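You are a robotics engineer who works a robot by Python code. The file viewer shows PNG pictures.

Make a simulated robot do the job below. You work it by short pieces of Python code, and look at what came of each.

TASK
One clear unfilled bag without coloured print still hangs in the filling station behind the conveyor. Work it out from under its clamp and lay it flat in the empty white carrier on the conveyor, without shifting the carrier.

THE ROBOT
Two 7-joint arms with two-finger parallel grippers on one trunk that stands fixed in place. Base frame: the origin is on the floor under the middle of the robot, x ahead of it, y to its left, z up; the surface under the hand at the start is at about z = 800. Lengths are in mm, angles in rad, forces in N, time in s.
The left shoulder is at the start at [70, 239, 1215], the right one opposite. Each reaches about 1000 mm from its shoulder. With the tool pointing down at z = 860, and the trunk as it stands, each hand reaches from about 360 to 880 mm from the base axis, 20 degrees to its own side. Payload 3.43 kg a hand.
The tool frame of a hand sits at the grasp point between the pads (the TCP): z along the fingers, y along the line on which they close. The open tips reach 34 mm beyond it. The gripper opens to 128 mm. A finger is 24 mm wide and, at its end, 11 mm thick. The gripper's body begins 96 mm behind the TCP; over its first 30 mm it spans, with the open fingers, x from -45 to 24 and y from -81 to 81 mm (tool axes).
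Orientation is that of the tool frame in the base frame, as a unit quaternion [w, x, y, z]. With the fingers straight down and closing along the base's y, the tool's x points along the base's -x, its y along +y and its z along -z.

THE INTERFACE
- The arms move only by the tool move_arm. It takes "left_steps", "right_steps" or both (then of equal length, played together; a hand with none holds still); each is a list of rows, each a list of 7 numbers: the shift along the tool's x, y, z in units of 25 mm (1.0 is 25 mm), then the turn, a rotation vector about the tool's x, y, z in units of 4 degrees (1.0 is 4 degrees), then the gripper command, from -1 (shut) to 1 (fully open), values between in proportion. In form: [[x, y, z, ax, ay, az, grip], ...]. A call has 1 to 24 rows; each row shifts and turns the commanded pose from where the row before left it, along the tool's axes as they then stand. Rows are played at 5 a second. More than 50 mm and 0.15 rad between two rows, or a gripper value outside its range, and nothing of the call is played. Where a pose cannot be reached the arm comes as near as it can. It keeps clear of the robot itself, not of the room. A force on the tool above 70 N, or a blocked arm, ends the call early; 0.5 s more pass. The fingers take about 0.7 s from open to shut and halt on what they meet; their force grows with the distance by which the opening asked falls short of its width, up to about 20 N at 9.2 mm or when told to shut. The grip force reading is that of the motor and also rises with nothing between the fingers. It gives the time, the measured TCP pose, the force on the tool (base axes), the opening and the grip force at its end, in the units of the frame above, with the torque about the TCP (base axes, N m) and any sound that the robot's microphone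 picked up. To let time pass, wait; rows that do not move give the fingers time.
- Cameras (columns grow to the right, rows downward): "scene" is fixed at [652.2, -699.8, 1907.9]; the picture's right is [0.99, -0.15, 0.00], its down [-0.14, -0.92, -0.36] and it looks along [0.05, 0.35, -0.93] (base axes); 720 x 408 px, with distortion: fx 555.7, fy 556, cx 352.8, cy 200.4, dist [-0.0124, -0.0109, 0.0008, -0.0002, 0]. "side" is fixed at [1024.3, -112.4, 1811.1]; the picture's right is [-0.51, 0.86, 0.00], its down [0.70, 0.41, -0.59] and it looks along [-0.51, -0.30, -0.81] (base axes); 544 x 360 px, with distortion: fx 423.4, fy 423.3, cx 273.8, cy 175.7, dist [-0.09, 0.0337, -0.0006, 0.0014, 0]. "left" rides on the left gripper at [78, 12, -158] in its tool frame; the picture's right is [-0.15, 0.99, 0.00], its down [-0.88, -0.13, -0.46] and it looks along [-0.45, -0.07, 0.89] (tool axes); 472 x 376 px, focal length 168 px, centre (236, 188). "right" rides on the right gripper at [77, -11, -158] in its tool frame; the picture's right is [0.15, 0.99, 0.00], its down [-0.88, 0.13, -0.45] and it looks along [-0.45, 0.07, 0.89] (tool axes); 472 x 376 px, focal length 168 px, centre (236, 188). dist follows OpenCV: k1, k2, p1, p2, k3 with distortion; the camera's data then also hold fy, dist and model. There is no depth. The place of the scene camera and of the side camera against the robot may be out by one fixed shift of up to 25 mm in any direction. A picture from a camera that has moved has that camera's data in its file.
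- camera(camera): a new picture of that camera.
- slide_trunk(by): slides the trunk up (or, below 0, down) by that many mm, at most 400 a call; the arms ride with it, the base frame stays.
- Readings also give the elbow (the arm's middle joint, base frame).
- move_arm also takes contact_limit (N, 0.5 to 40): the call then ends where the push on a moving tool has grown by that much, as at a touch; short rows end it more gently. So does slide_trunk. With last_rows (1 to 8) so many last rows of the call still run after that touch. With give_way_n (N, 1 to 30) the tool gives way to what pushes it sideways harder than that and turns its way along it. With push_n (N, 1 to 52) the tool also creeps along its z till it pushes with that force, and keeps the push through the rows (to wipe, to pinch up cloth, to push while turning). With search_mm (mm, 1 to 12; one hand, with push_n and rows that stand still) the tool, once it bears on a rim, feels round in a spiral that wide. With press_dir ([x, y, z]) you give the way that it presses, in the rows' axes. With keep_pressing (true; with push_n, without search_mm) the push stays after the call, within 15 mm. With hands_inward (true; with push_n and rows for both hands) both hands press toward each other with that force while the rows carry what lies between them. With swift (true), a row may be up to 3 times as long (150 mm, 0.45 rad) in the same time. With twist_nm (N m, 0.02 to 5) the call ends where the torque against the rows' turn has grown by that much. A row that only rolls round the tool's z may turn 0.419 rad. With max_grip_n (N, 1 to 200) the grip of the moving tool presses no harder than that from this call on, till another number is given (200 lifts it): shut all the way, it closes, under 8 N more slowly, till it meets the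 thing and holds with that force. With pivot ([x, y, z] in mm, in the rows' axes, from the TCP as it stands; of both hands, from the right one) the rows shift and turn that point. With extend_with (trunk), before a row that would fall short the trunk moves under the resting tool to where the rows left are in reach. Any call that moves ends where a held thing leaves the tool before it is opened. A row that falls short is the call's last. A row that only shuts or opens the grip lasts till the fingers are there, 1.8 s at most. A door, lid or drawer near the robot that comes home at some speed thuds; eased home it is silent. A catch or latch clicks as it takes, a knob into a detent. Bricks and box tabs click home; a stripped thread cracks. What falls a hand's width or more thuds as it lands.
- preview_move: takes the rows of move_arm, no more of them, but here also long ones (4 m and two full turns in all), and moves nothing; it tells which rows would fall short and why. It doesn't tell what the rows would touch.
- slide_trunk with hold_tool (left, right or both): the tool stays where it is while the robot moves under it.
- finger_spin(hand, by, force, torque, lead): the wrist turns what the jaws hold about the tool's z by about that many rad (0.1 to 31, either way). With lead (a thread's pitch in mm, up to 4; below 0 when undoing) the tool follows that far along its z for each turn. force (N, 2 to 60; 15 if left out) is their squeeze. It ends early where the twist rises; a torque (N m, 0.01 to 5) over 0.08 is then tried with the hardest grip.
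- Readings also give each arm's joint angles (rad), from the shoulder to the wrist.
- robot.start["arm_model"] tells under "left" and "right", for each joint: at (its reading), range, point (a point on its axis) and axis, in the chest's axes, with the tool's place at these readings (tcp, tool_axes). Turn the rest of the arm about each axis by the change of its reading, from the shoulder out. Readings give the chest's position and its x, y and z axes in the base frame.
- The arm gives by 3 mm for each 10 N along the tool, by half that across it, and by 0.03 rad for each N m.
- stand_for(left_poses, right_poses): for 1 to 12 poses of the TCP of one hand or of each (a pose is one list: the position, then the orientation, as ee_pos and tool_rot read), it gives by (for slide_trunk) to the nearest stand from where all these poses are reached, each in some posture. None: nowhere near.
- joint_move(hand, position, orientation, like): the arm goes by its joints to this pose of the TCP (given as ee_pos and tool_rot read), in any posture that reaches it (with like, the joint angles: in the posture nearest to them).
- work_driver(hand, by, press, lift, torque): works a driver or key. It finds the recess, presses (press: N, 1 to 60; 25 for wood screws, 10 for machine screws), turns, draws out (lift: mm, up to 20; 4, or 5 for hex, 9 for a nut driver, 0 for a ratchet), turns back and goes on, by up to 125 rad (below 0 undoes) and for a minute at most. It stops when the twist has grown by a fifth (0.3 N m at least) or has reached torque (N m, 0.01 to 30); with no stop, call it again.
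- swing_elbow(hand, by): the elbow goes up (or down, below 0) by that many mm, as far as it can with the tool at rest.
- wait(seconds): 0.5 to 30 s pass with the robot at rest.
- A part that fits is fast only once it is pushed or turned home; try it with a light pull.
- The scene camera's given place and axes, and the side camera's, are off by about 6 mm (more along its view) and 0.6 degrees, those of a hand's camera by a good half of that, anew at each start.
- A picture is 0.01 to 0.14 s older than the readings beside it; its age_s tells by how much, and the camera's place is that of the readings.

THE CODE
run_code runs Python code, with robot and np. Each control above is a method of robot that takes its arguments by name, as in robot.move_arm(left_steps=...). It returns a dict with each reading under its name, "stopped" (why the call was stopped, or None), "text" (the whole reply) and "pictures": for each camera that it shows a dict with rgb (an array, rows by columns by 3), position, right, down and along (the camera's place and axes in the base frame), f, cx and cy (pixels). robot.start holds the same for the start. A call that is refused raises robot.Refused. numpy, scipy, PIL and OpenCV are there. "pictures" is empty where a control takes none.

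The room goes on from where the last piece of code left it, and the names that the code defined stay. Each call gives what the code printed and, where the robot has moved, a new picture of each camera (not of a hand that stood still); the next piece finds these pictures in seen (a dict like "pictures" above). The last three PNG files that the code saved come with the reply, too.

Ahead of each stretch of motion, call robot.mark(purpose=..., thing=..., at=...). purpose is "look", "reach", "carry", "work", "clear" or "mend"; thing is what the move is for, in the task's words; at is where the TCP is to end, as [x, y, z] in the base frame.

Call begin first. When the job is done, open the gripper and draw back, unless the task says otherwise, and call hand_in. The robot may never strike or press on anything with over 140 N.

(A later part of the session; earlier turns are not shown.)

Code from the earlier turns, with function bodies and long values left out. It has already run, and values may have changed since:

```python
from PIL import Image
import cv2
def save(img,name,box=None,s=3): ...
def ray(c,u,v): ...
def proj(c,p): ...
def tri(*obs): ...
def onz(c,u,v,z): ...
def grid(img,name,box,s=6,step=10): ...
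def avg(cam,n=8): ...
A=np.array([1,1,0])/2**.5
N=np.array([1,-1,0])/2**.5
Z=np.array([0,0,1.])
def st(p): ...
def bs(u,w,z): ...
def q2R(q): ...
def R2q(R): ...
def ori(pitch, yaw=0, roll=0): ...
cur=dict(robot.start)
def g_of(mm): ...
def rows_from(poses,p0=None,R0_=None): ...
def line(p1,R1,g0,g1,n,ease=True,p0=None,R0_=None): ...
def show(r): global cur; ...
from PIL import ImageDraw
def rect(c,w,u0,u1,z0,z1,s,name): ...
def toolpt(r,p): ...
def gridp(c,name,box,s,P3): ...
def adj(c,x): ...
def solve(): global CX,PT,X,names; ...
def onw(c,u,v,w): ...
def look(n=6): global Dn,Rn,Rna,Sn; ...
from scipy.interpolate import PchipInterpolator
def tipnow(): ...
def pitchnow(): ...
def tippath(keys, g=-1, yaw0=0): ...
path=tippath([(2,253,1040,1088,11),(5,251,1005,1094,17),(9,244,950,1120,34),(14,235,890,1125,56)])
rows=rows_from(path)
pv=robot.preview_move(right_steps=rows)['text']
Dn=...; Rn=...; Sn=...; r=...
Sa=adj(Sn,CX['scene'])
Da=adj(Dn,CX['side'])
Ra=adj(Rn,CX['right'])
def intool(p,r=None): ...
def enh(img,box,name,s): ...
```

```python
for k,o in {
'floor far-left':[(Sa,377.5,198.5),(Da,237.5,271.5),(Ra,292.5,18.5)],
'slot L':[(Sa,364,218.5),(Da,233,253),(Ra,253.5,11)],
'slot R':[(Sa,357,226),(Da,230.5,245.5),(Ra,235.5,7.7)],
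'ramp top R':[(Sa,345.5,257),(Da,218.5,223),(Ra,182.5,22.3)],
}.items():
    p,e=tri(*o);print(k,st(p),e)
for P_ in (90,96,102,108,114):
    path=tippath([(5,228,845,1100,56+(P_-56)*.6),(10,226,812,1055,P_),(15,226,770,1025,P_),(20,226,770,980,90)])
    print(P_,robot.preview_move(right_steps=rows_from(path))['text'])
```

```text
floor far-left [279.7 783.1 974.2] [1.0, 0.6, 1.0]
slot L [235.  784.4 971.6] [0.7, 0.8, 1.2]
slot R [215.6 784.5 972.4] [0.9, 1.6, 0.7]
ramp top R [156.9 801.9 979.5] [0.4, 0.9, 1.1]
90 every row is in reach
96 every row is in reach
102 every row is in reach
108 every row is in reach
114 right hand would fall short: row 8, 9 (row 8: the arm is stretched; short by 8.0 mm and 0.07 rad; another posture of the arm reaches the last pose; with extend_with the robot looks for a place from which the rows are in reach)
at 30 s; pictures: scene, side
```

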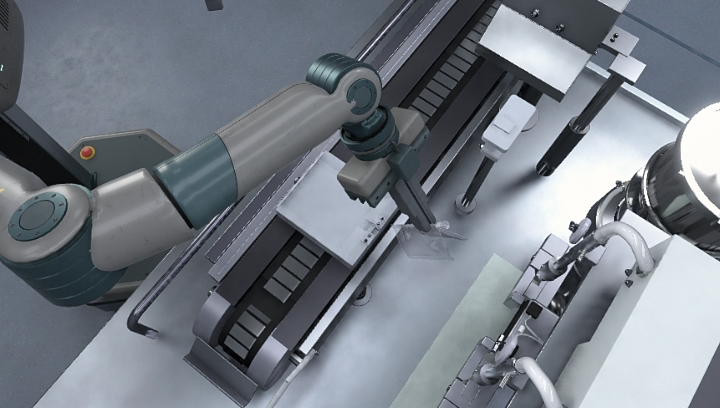

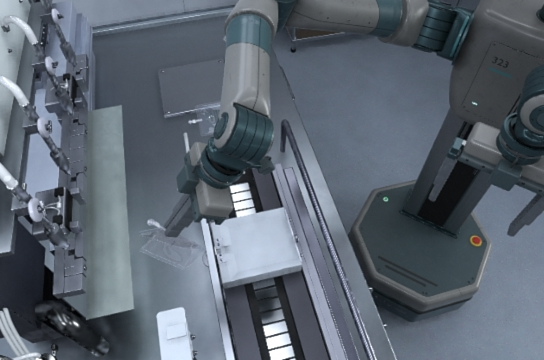

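```python
path=tippath([(4,230,855,1110,78),(10,225.5,814,1062,104)])
r=robot.move_arm(right_steps=rows_from(path));show(r)
def look2(n=4):
    global Rn,Sn,Dn,Sa,Da,Ra
    Rn=avg('right',n);Sn=avg('scene',n);Dn=avg('side',n)
    Sa=adj(Sn,CX['scene']);Da=adj(Dn,CX['side']);Ra=adj(Rn,CX['right'])
    grid(Rn['rgb'],'a.png',(150,40,340,220),s=6)
    grid(Sn['rgb'],'b.png',(265,140,435,290),s=7)
    grid(Dn['rgb'],'c.png',(175,190,320,300),s=8)
look2()
```

```text
t 33.0 stopped None uwz [ 224.7  821.4 1094.9] zaxis [ 0.    -0.247 -0.969] yaxis [ 1.    -0.001  0.001] F(uwz) [-0.6  0.9  0.5] T [0.01, 0.0, 0.02] open 1.9 gf 2.8
 joints [1.805, 0.571, -1.831, 0.637, -1.159, 1.813, -2.279] elbow [436.0, -446.9, 1292.0] chest [6.3, -2.1, 1213.7]
at 33 s; pictures: scene, right, side, a.png, b.png, c.png
```

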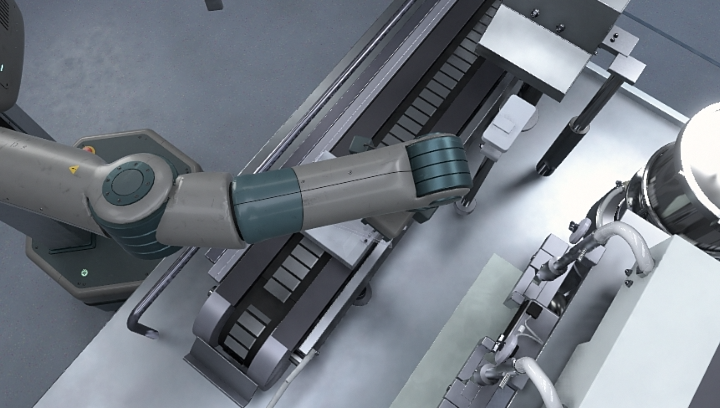

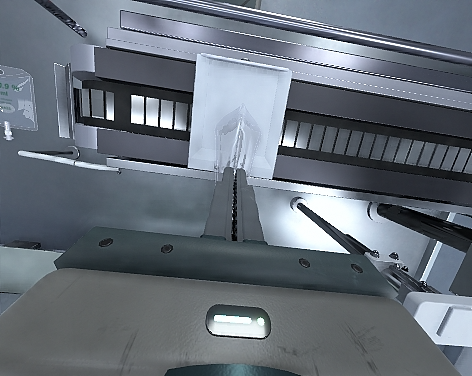

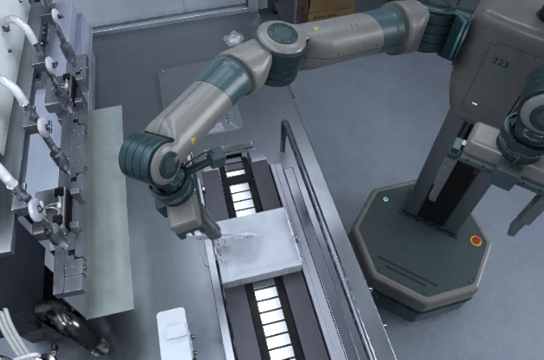

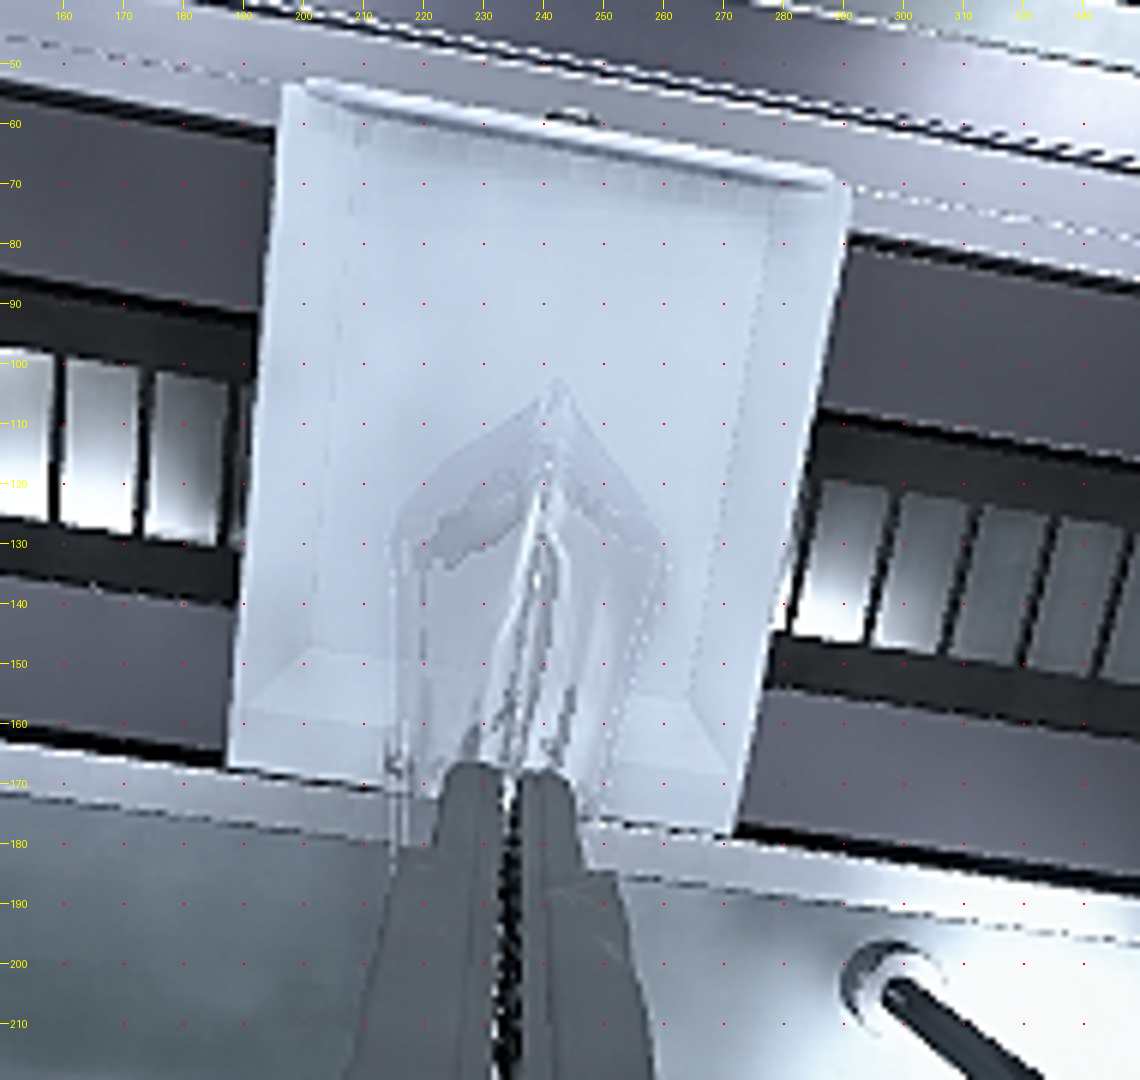

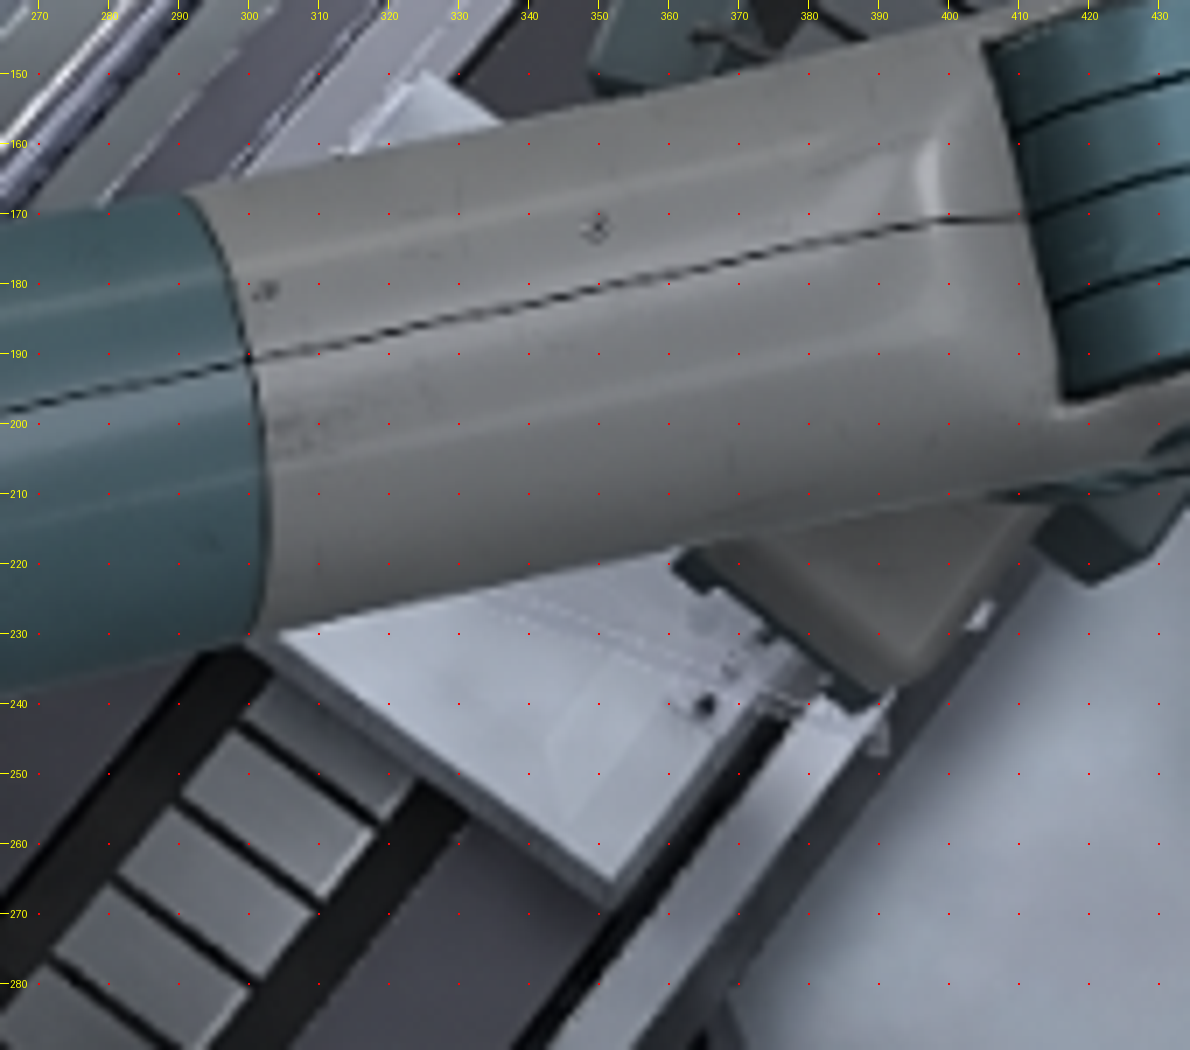

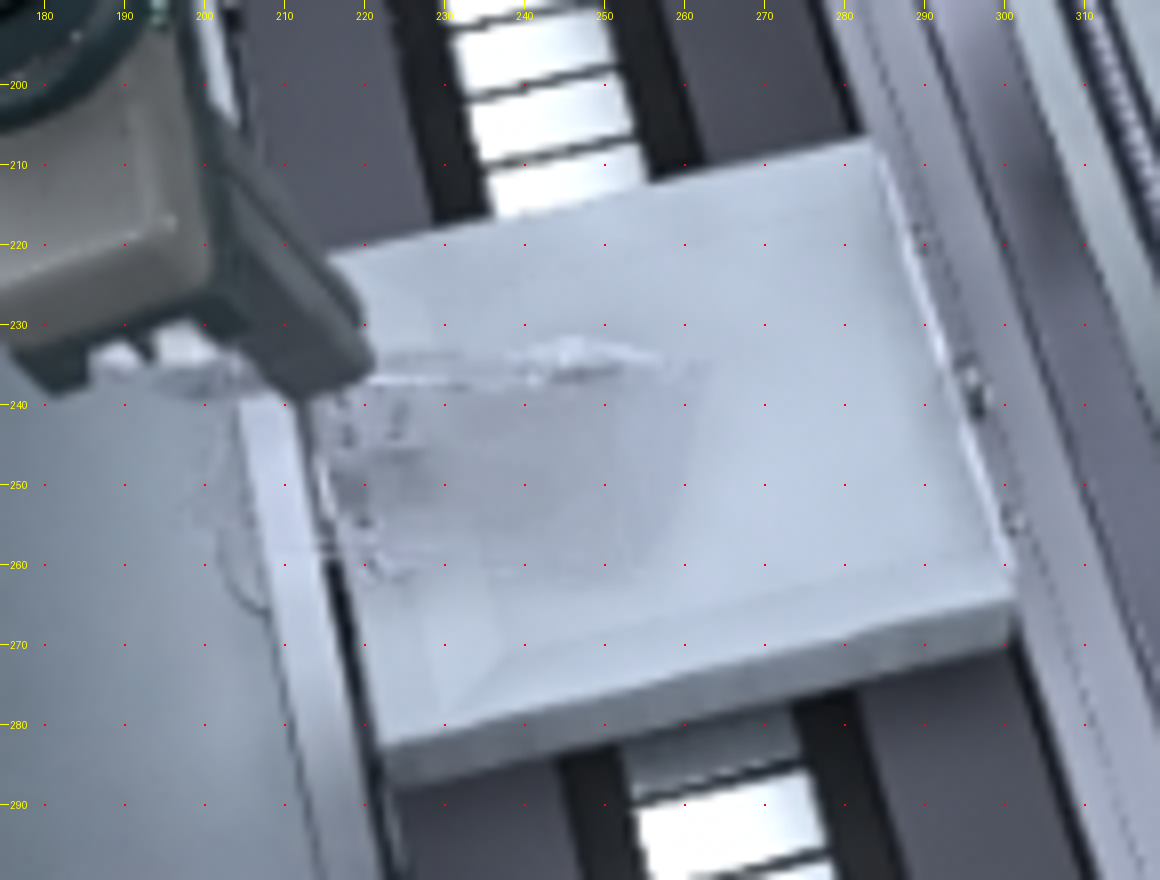

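```python
for k,o in {
'ridge end':[(Da,263.5,234.5),(Ra,242.3,102)],
'left bottom':[(Da,252,263),(Ra,261,134)],
'right bottom':[(Sa,332,226),(Ra,214.5,128)],
}.items():
    p,e=tri(*o);print(k,st(p),intool(p),e)
path=tippath([(3,225.5,797,1044,104),(6,225.5,782,1024,103)])
r=robot.move_arm(right_steps=rows_from(path));show(r);print(tipnow())
look2()
```

```text
ridge end [ 227.9  714.4 1012.1] [ 83.2   3.3 106.7] [0.5, 0.5]
left bottom [267.9 749.3 973.5] [ 39.7  43.2 135.5] [0.4, 0.4]
right bottom [189.3 749.7 974.3] [ 39.6 -35.4 134.6] [1.0, 1.0]
t 34.8 stopped None uwz [ 226.1  788.6 1056.7] zaxis [-0.006 -0.226 -0.974] yaxis [ 1.    -0.003 -0.005] F(uwz) [-0.8  0.4  0.5] T [0.02, -0.03, -0.02] open 1.9 gf 2.1
 joints [1.805, 0.681, -1.866, 0.955, -1.147, 1.674, -2.105] elbow [413.4, -484.5, 1286.1] chest [6.2, -2.2, 1214.6]
[ 225.9  780.9 1023.6]
at 36 s; pictures: scene, right, side, a.png, b.png, c.png
```

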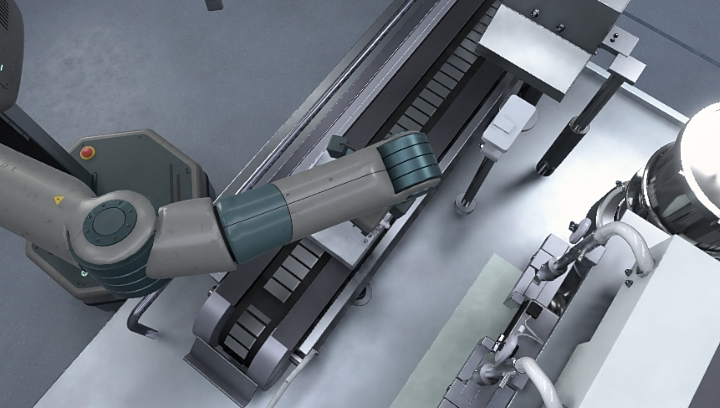

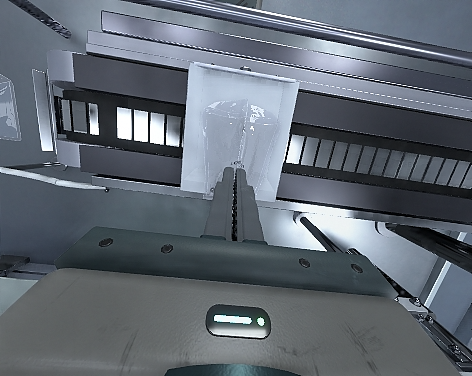

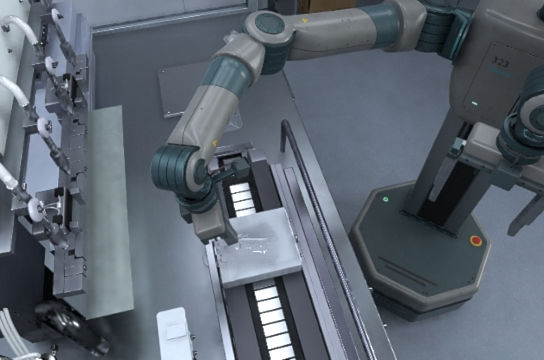

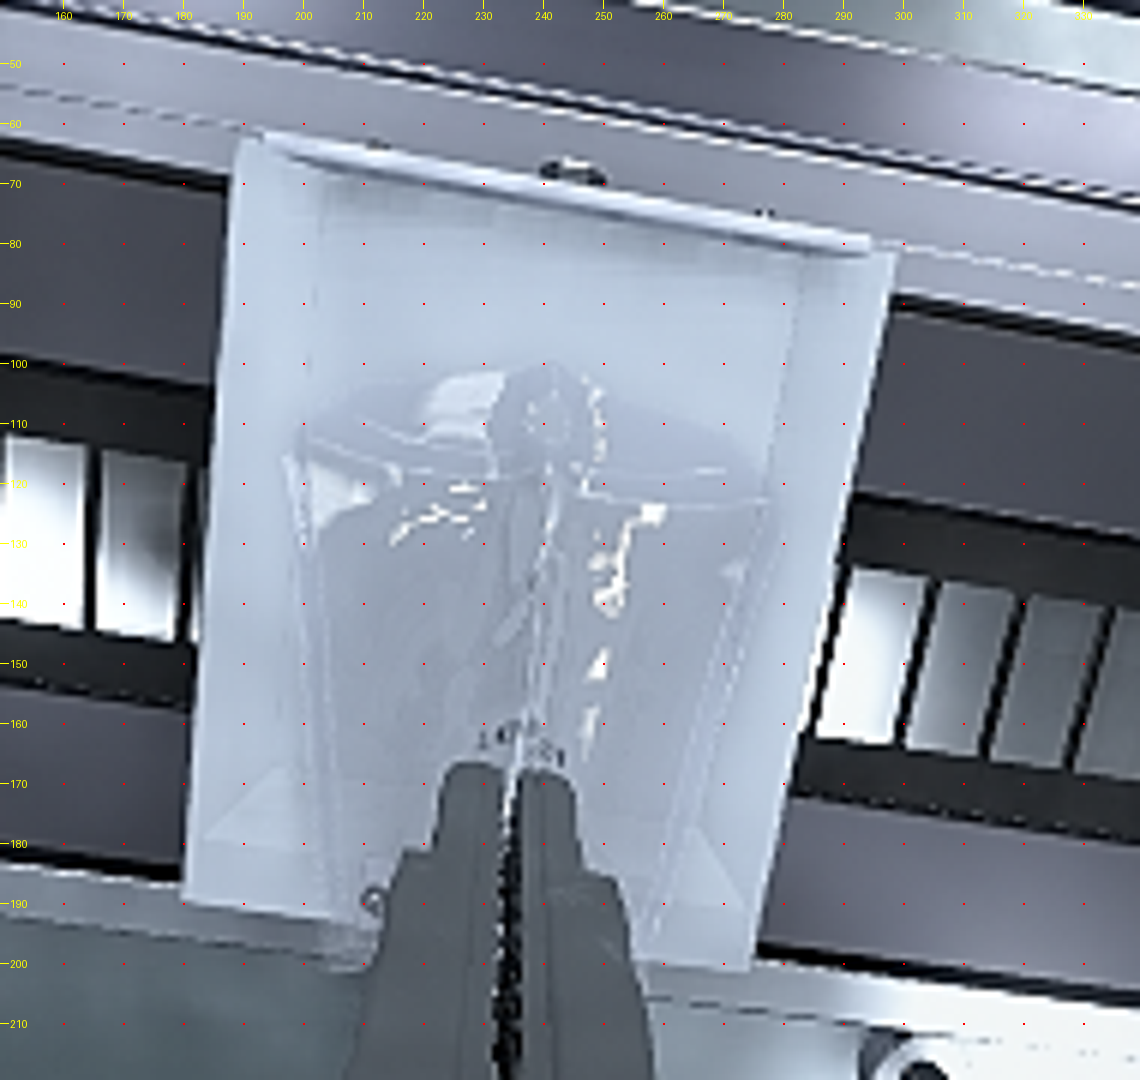

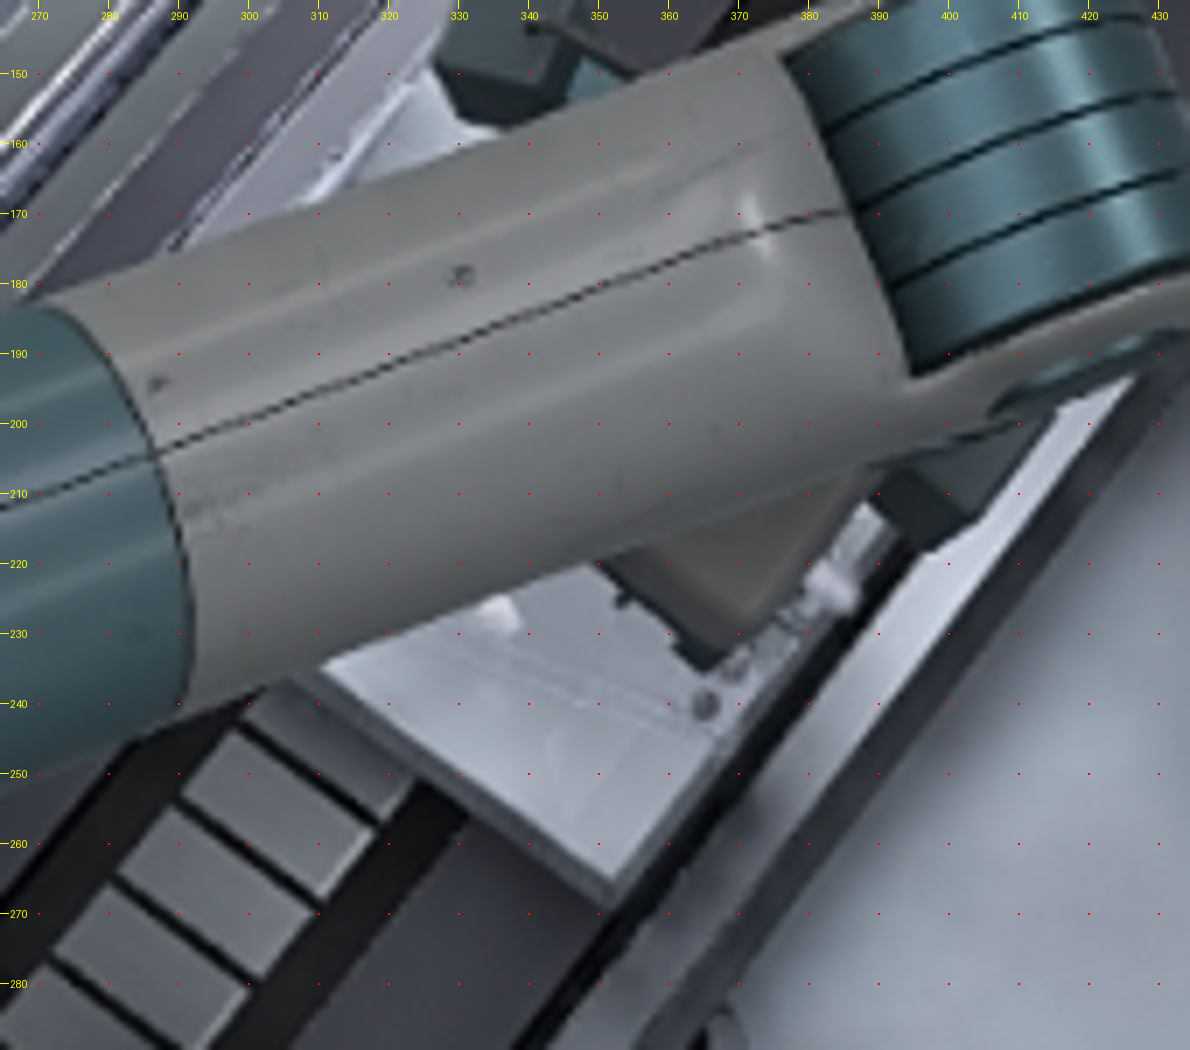

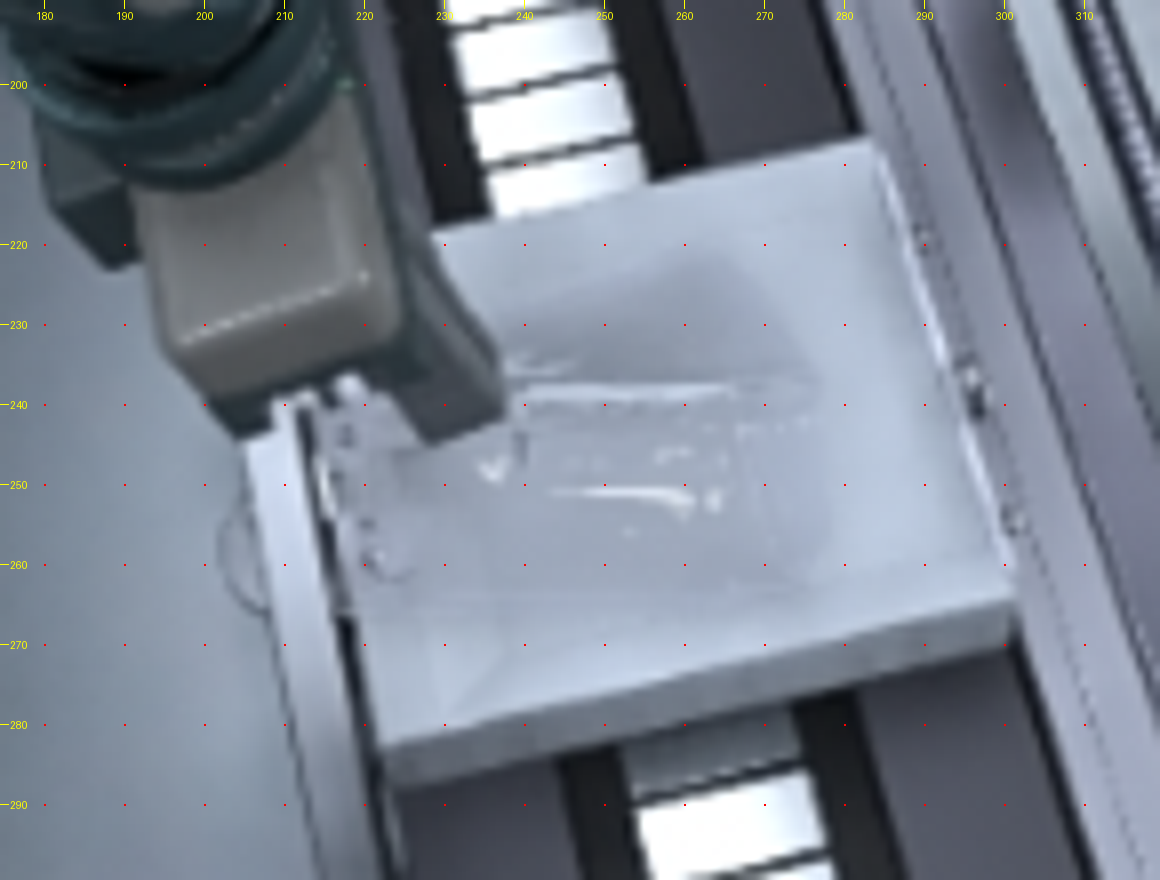

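```python
for k,o in {
'ridge end':[(Da,277,238),(Ra,241,99.5)],
'left bottom':[(Da,272,264),(Ra,278.5,124)],
'right top':[(Sa,370,246),(Ra,202.5,201)],
}.items():
    p,e=tri(*o);print(k,st(p),intool(p),e)
print(st(onz(Ra,196.5,114,973)),st(onz(Ra,212,103,973)),st(onz(Ra,268,111,973)),'wall',st(onz(Ra,243,71,981)),st(onz(Ra,243,74,972)),st(onz(Da,215,267,981)))
def top(c,z,name,s=5,u0=130,u1=320,w0=630,w1=850):
    us=np.arange(u1,u0,-1/s);ws=np.arange(w1,w0,-1/s);U,W=np.meshgrid(us,ws)
    Pp=U[...,None]*A+W[...,None]*N+z*Z
    m=proj(c,Pp.reshape(-1,3)).reshape(*U.shape,2).astype(np.float32)
    o=cv2.remap(c['rgb'],m[...,0],m[...,1],cv2.INTER_CUBIC).astype(float)
    med=np.median(o[o.shape[0]//2:-150,150:-150]);o=np.clip((o-med)*2.5+150,0,255).astype(np.uint8)
    im=Image.fromarray(o);dr=ImageDraw.Draw(im)
    for u in range(u0+10,u1,10):
        dr.text(((u1-u)*s-8,2),str(u),fill=(255,255,0))
        for w in range(w0+10,w1,10):
            x,y=(u1-u)*s,(w1-w)*s;dr.point([(x,y),(x+1,y),(x,y+1),(x+1,y+1)],fill=(255,0,0))
    for w in range(w0+10,w1,10): dr.text((2,(w1-w)*s-5),str(w),fill=(255,255,0))
    im.save(name)
top(Ra,977,'a.png');top(Da,977,'b.png')
```

```text
ridge end [225.5 683.7 977.3] [8.42e+01 1.00e-01 1.01e+02] [0.0, 0.0]
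left bottom [282.6 708.4 978.3] [60.3 57.1 94.2] [1.2, 1.2]
right top [ 191.4  827.  1002.4] [-49.6 -34.6  44.4] [0.9, 0.9]
[166.6 710.2 973. ] [186.5 693.  973. ] [265.5 691.6 973. ] wall [223. 651. 981.] [223.7 651.  972. ] [261.  827.5 981. ]
at 36 s; pictures: a.png, b.png
```

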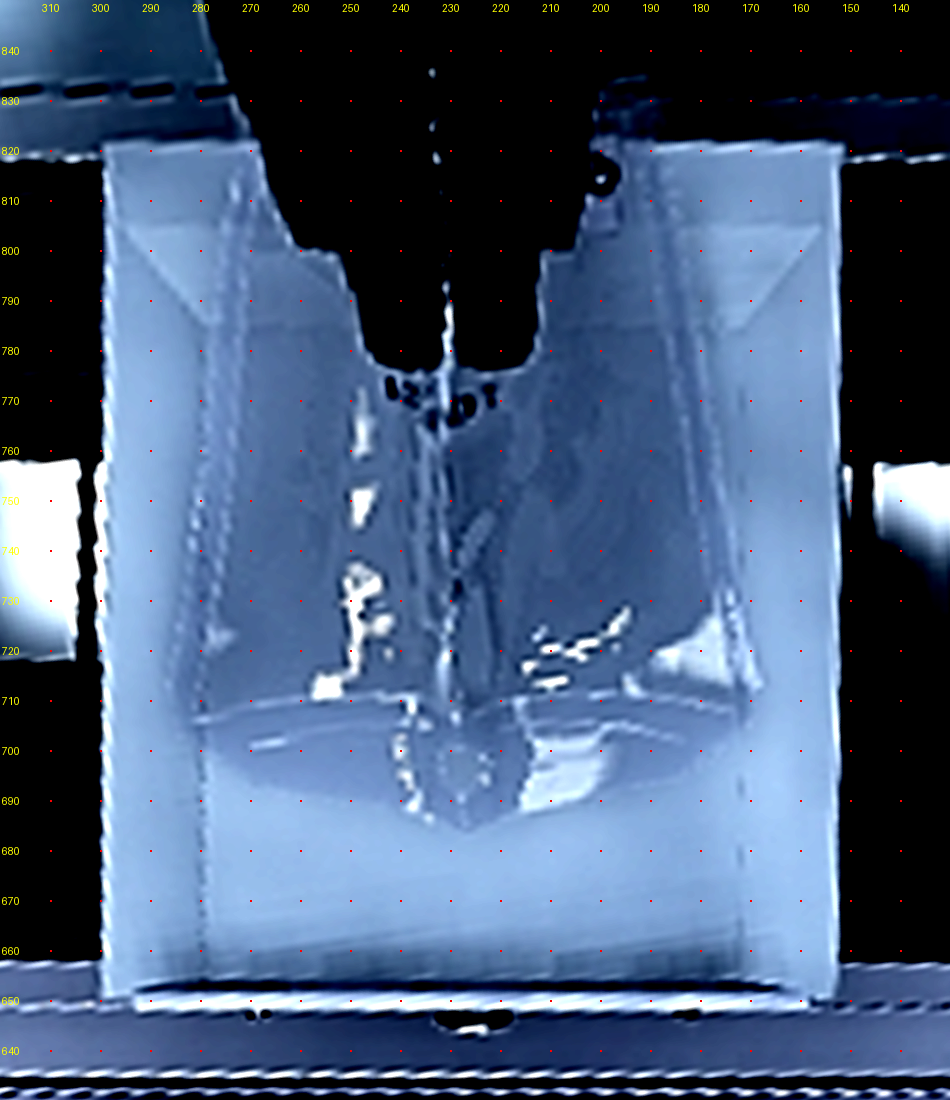

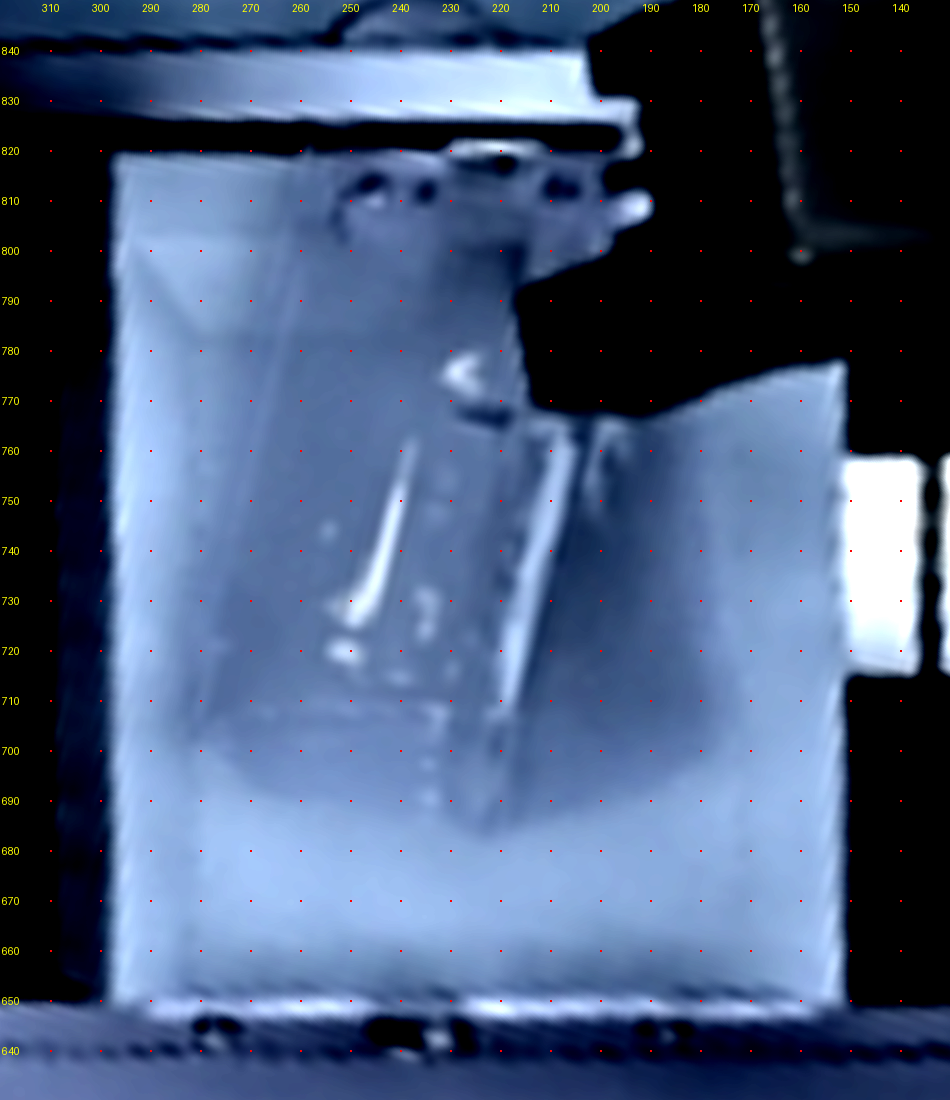

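```python
path=tippath([(3,225.7,771,1009,101),(7,225.7,766,988,98)])
r=robot.move_arm(right_steps=rows_from(path));show(r);print(tipnow())
look2()
top(Ra,975,'b.png')
```

```text
t 38.2 stopped None uwz [ 224.4  771.  1022.6] zaxis [ 0.    -0.136 -0.991] yaxis [ 1.     0.003 -0.   ] F(uwz) [-0.4  0.7  0.6] T [0.02, -0.02, -0.01] open 1.9 gf 2.6
 joints [1.798, 0.749, -1.885, 1.178, -1.232, 1.539, -1.967] elbow [396.3, -506.2, 1281.4] chest [6.2, -2.2, 1214.6]
[224.4 766.4 988.9]
at 40 s; pictures: scene, right, side, a.png, c.png, b.png
```

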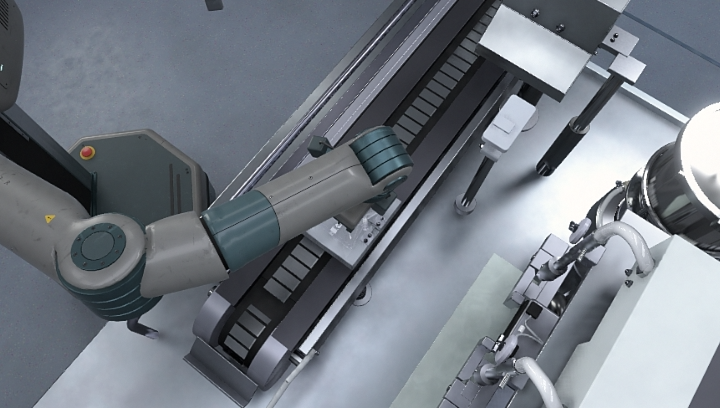

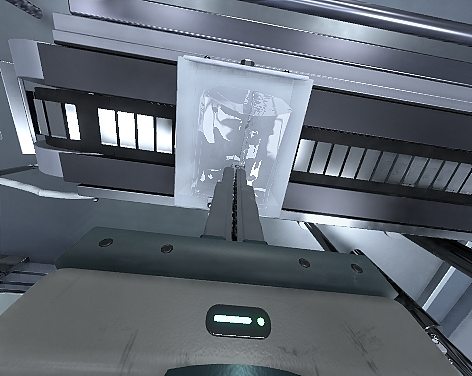

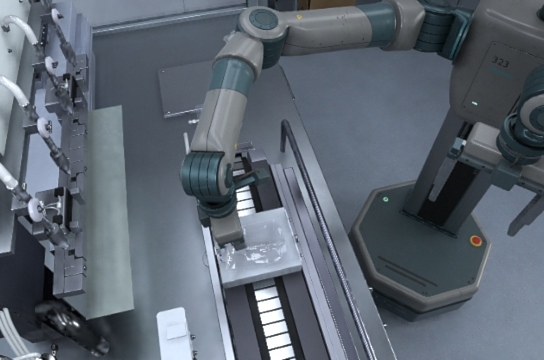

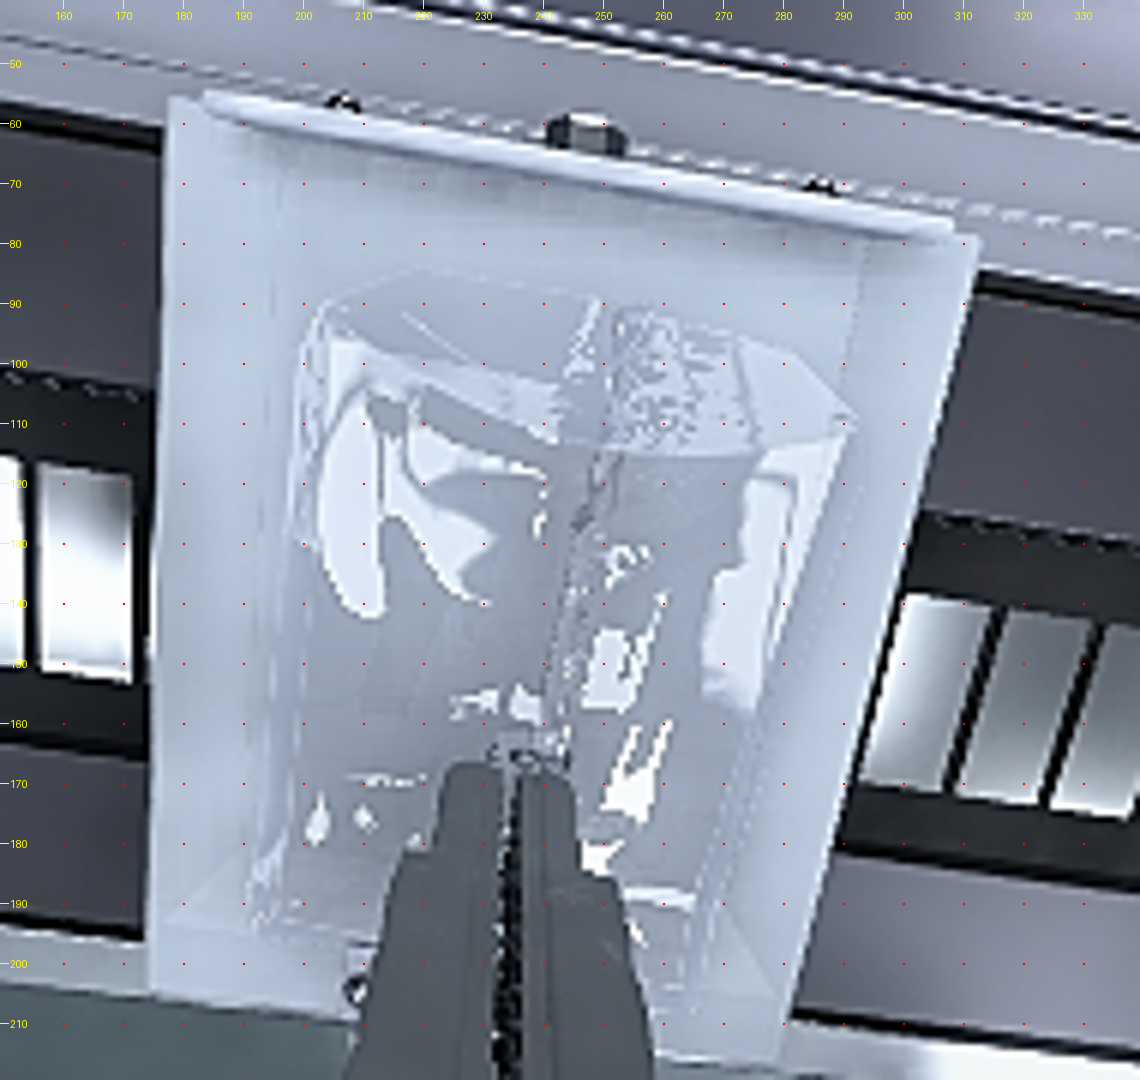

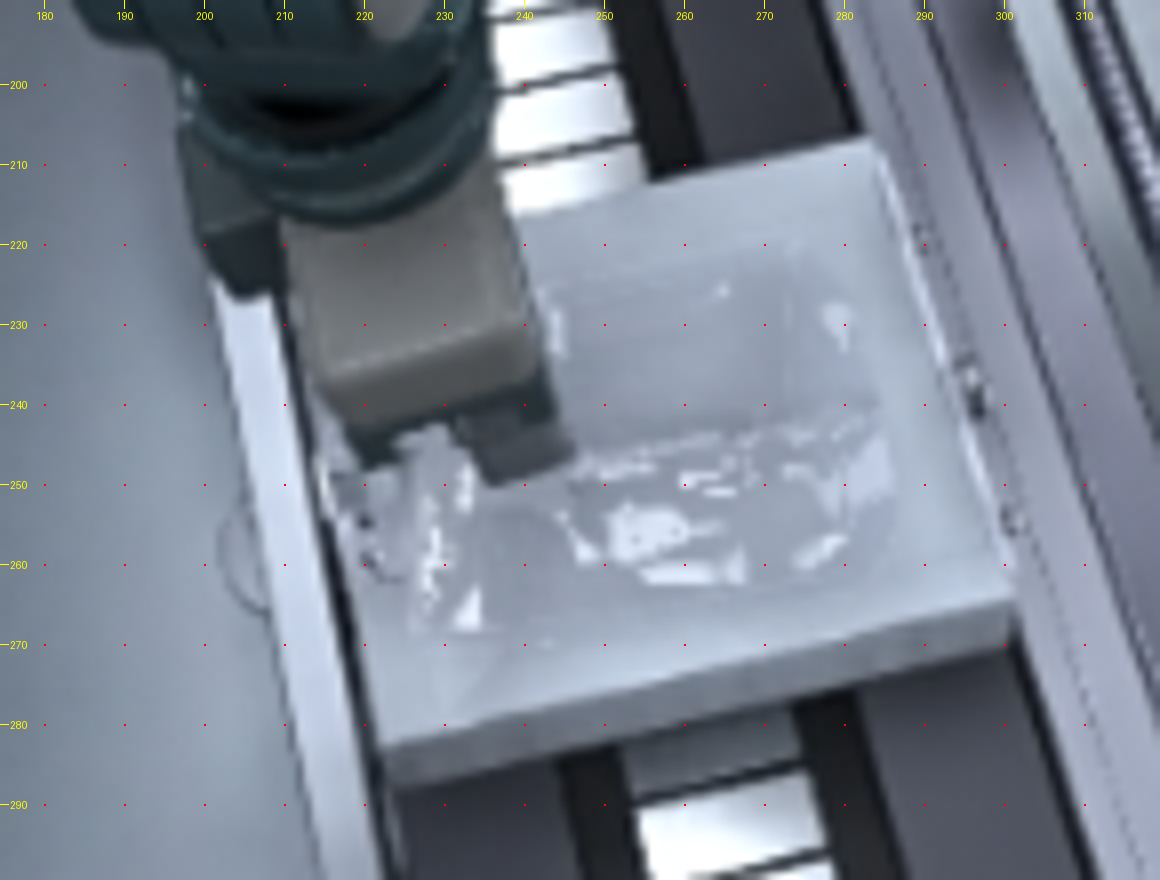

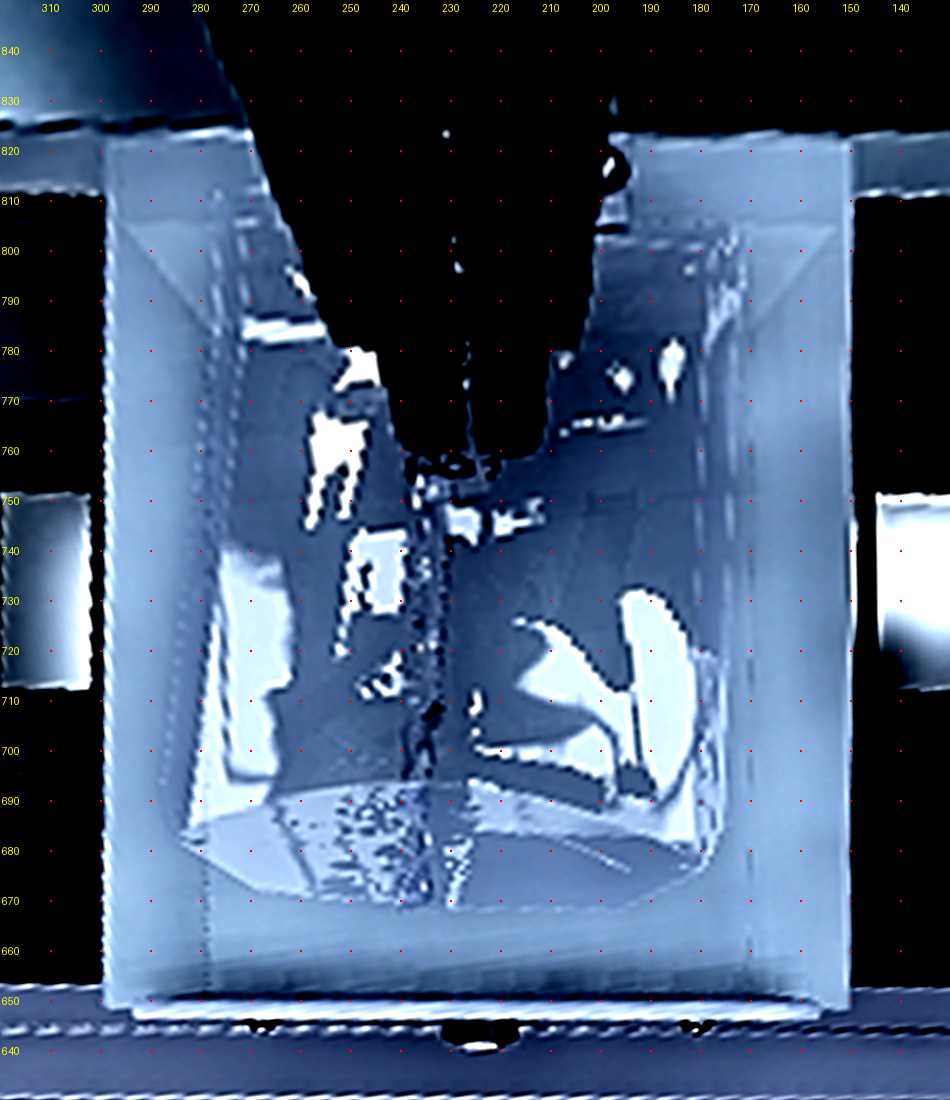

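```python
path=tippath([(4,223.5,755,987,94)])
r=robot.move_arm(right_steps=rows_from(path));show(r);print(tipnow())
look2(3)
top(Ra,975,'b.png')
```

```text
t 42.7 stopped None uwz [ 223.5  757.8 1021.5] zaxis [ 0.007 -0.072 -0.997] yaxis [ 1.    -0.     0.007] F(uwz) [0.5 0.5 0.4] T [0.01, -0.04, -0.01] open 1.9 gf 2.3
 joints [1.822, 0.784, -1.897, 1.316, -1.295, 1.485, -1.869] elbow [388.7, -520.1, 1286.8] chest [6.1, -2.0, 1214.6]
[223.8 755.4 987.6]
at 43 s; pictures: scene, right, side, a.png, c.png, b.png
```

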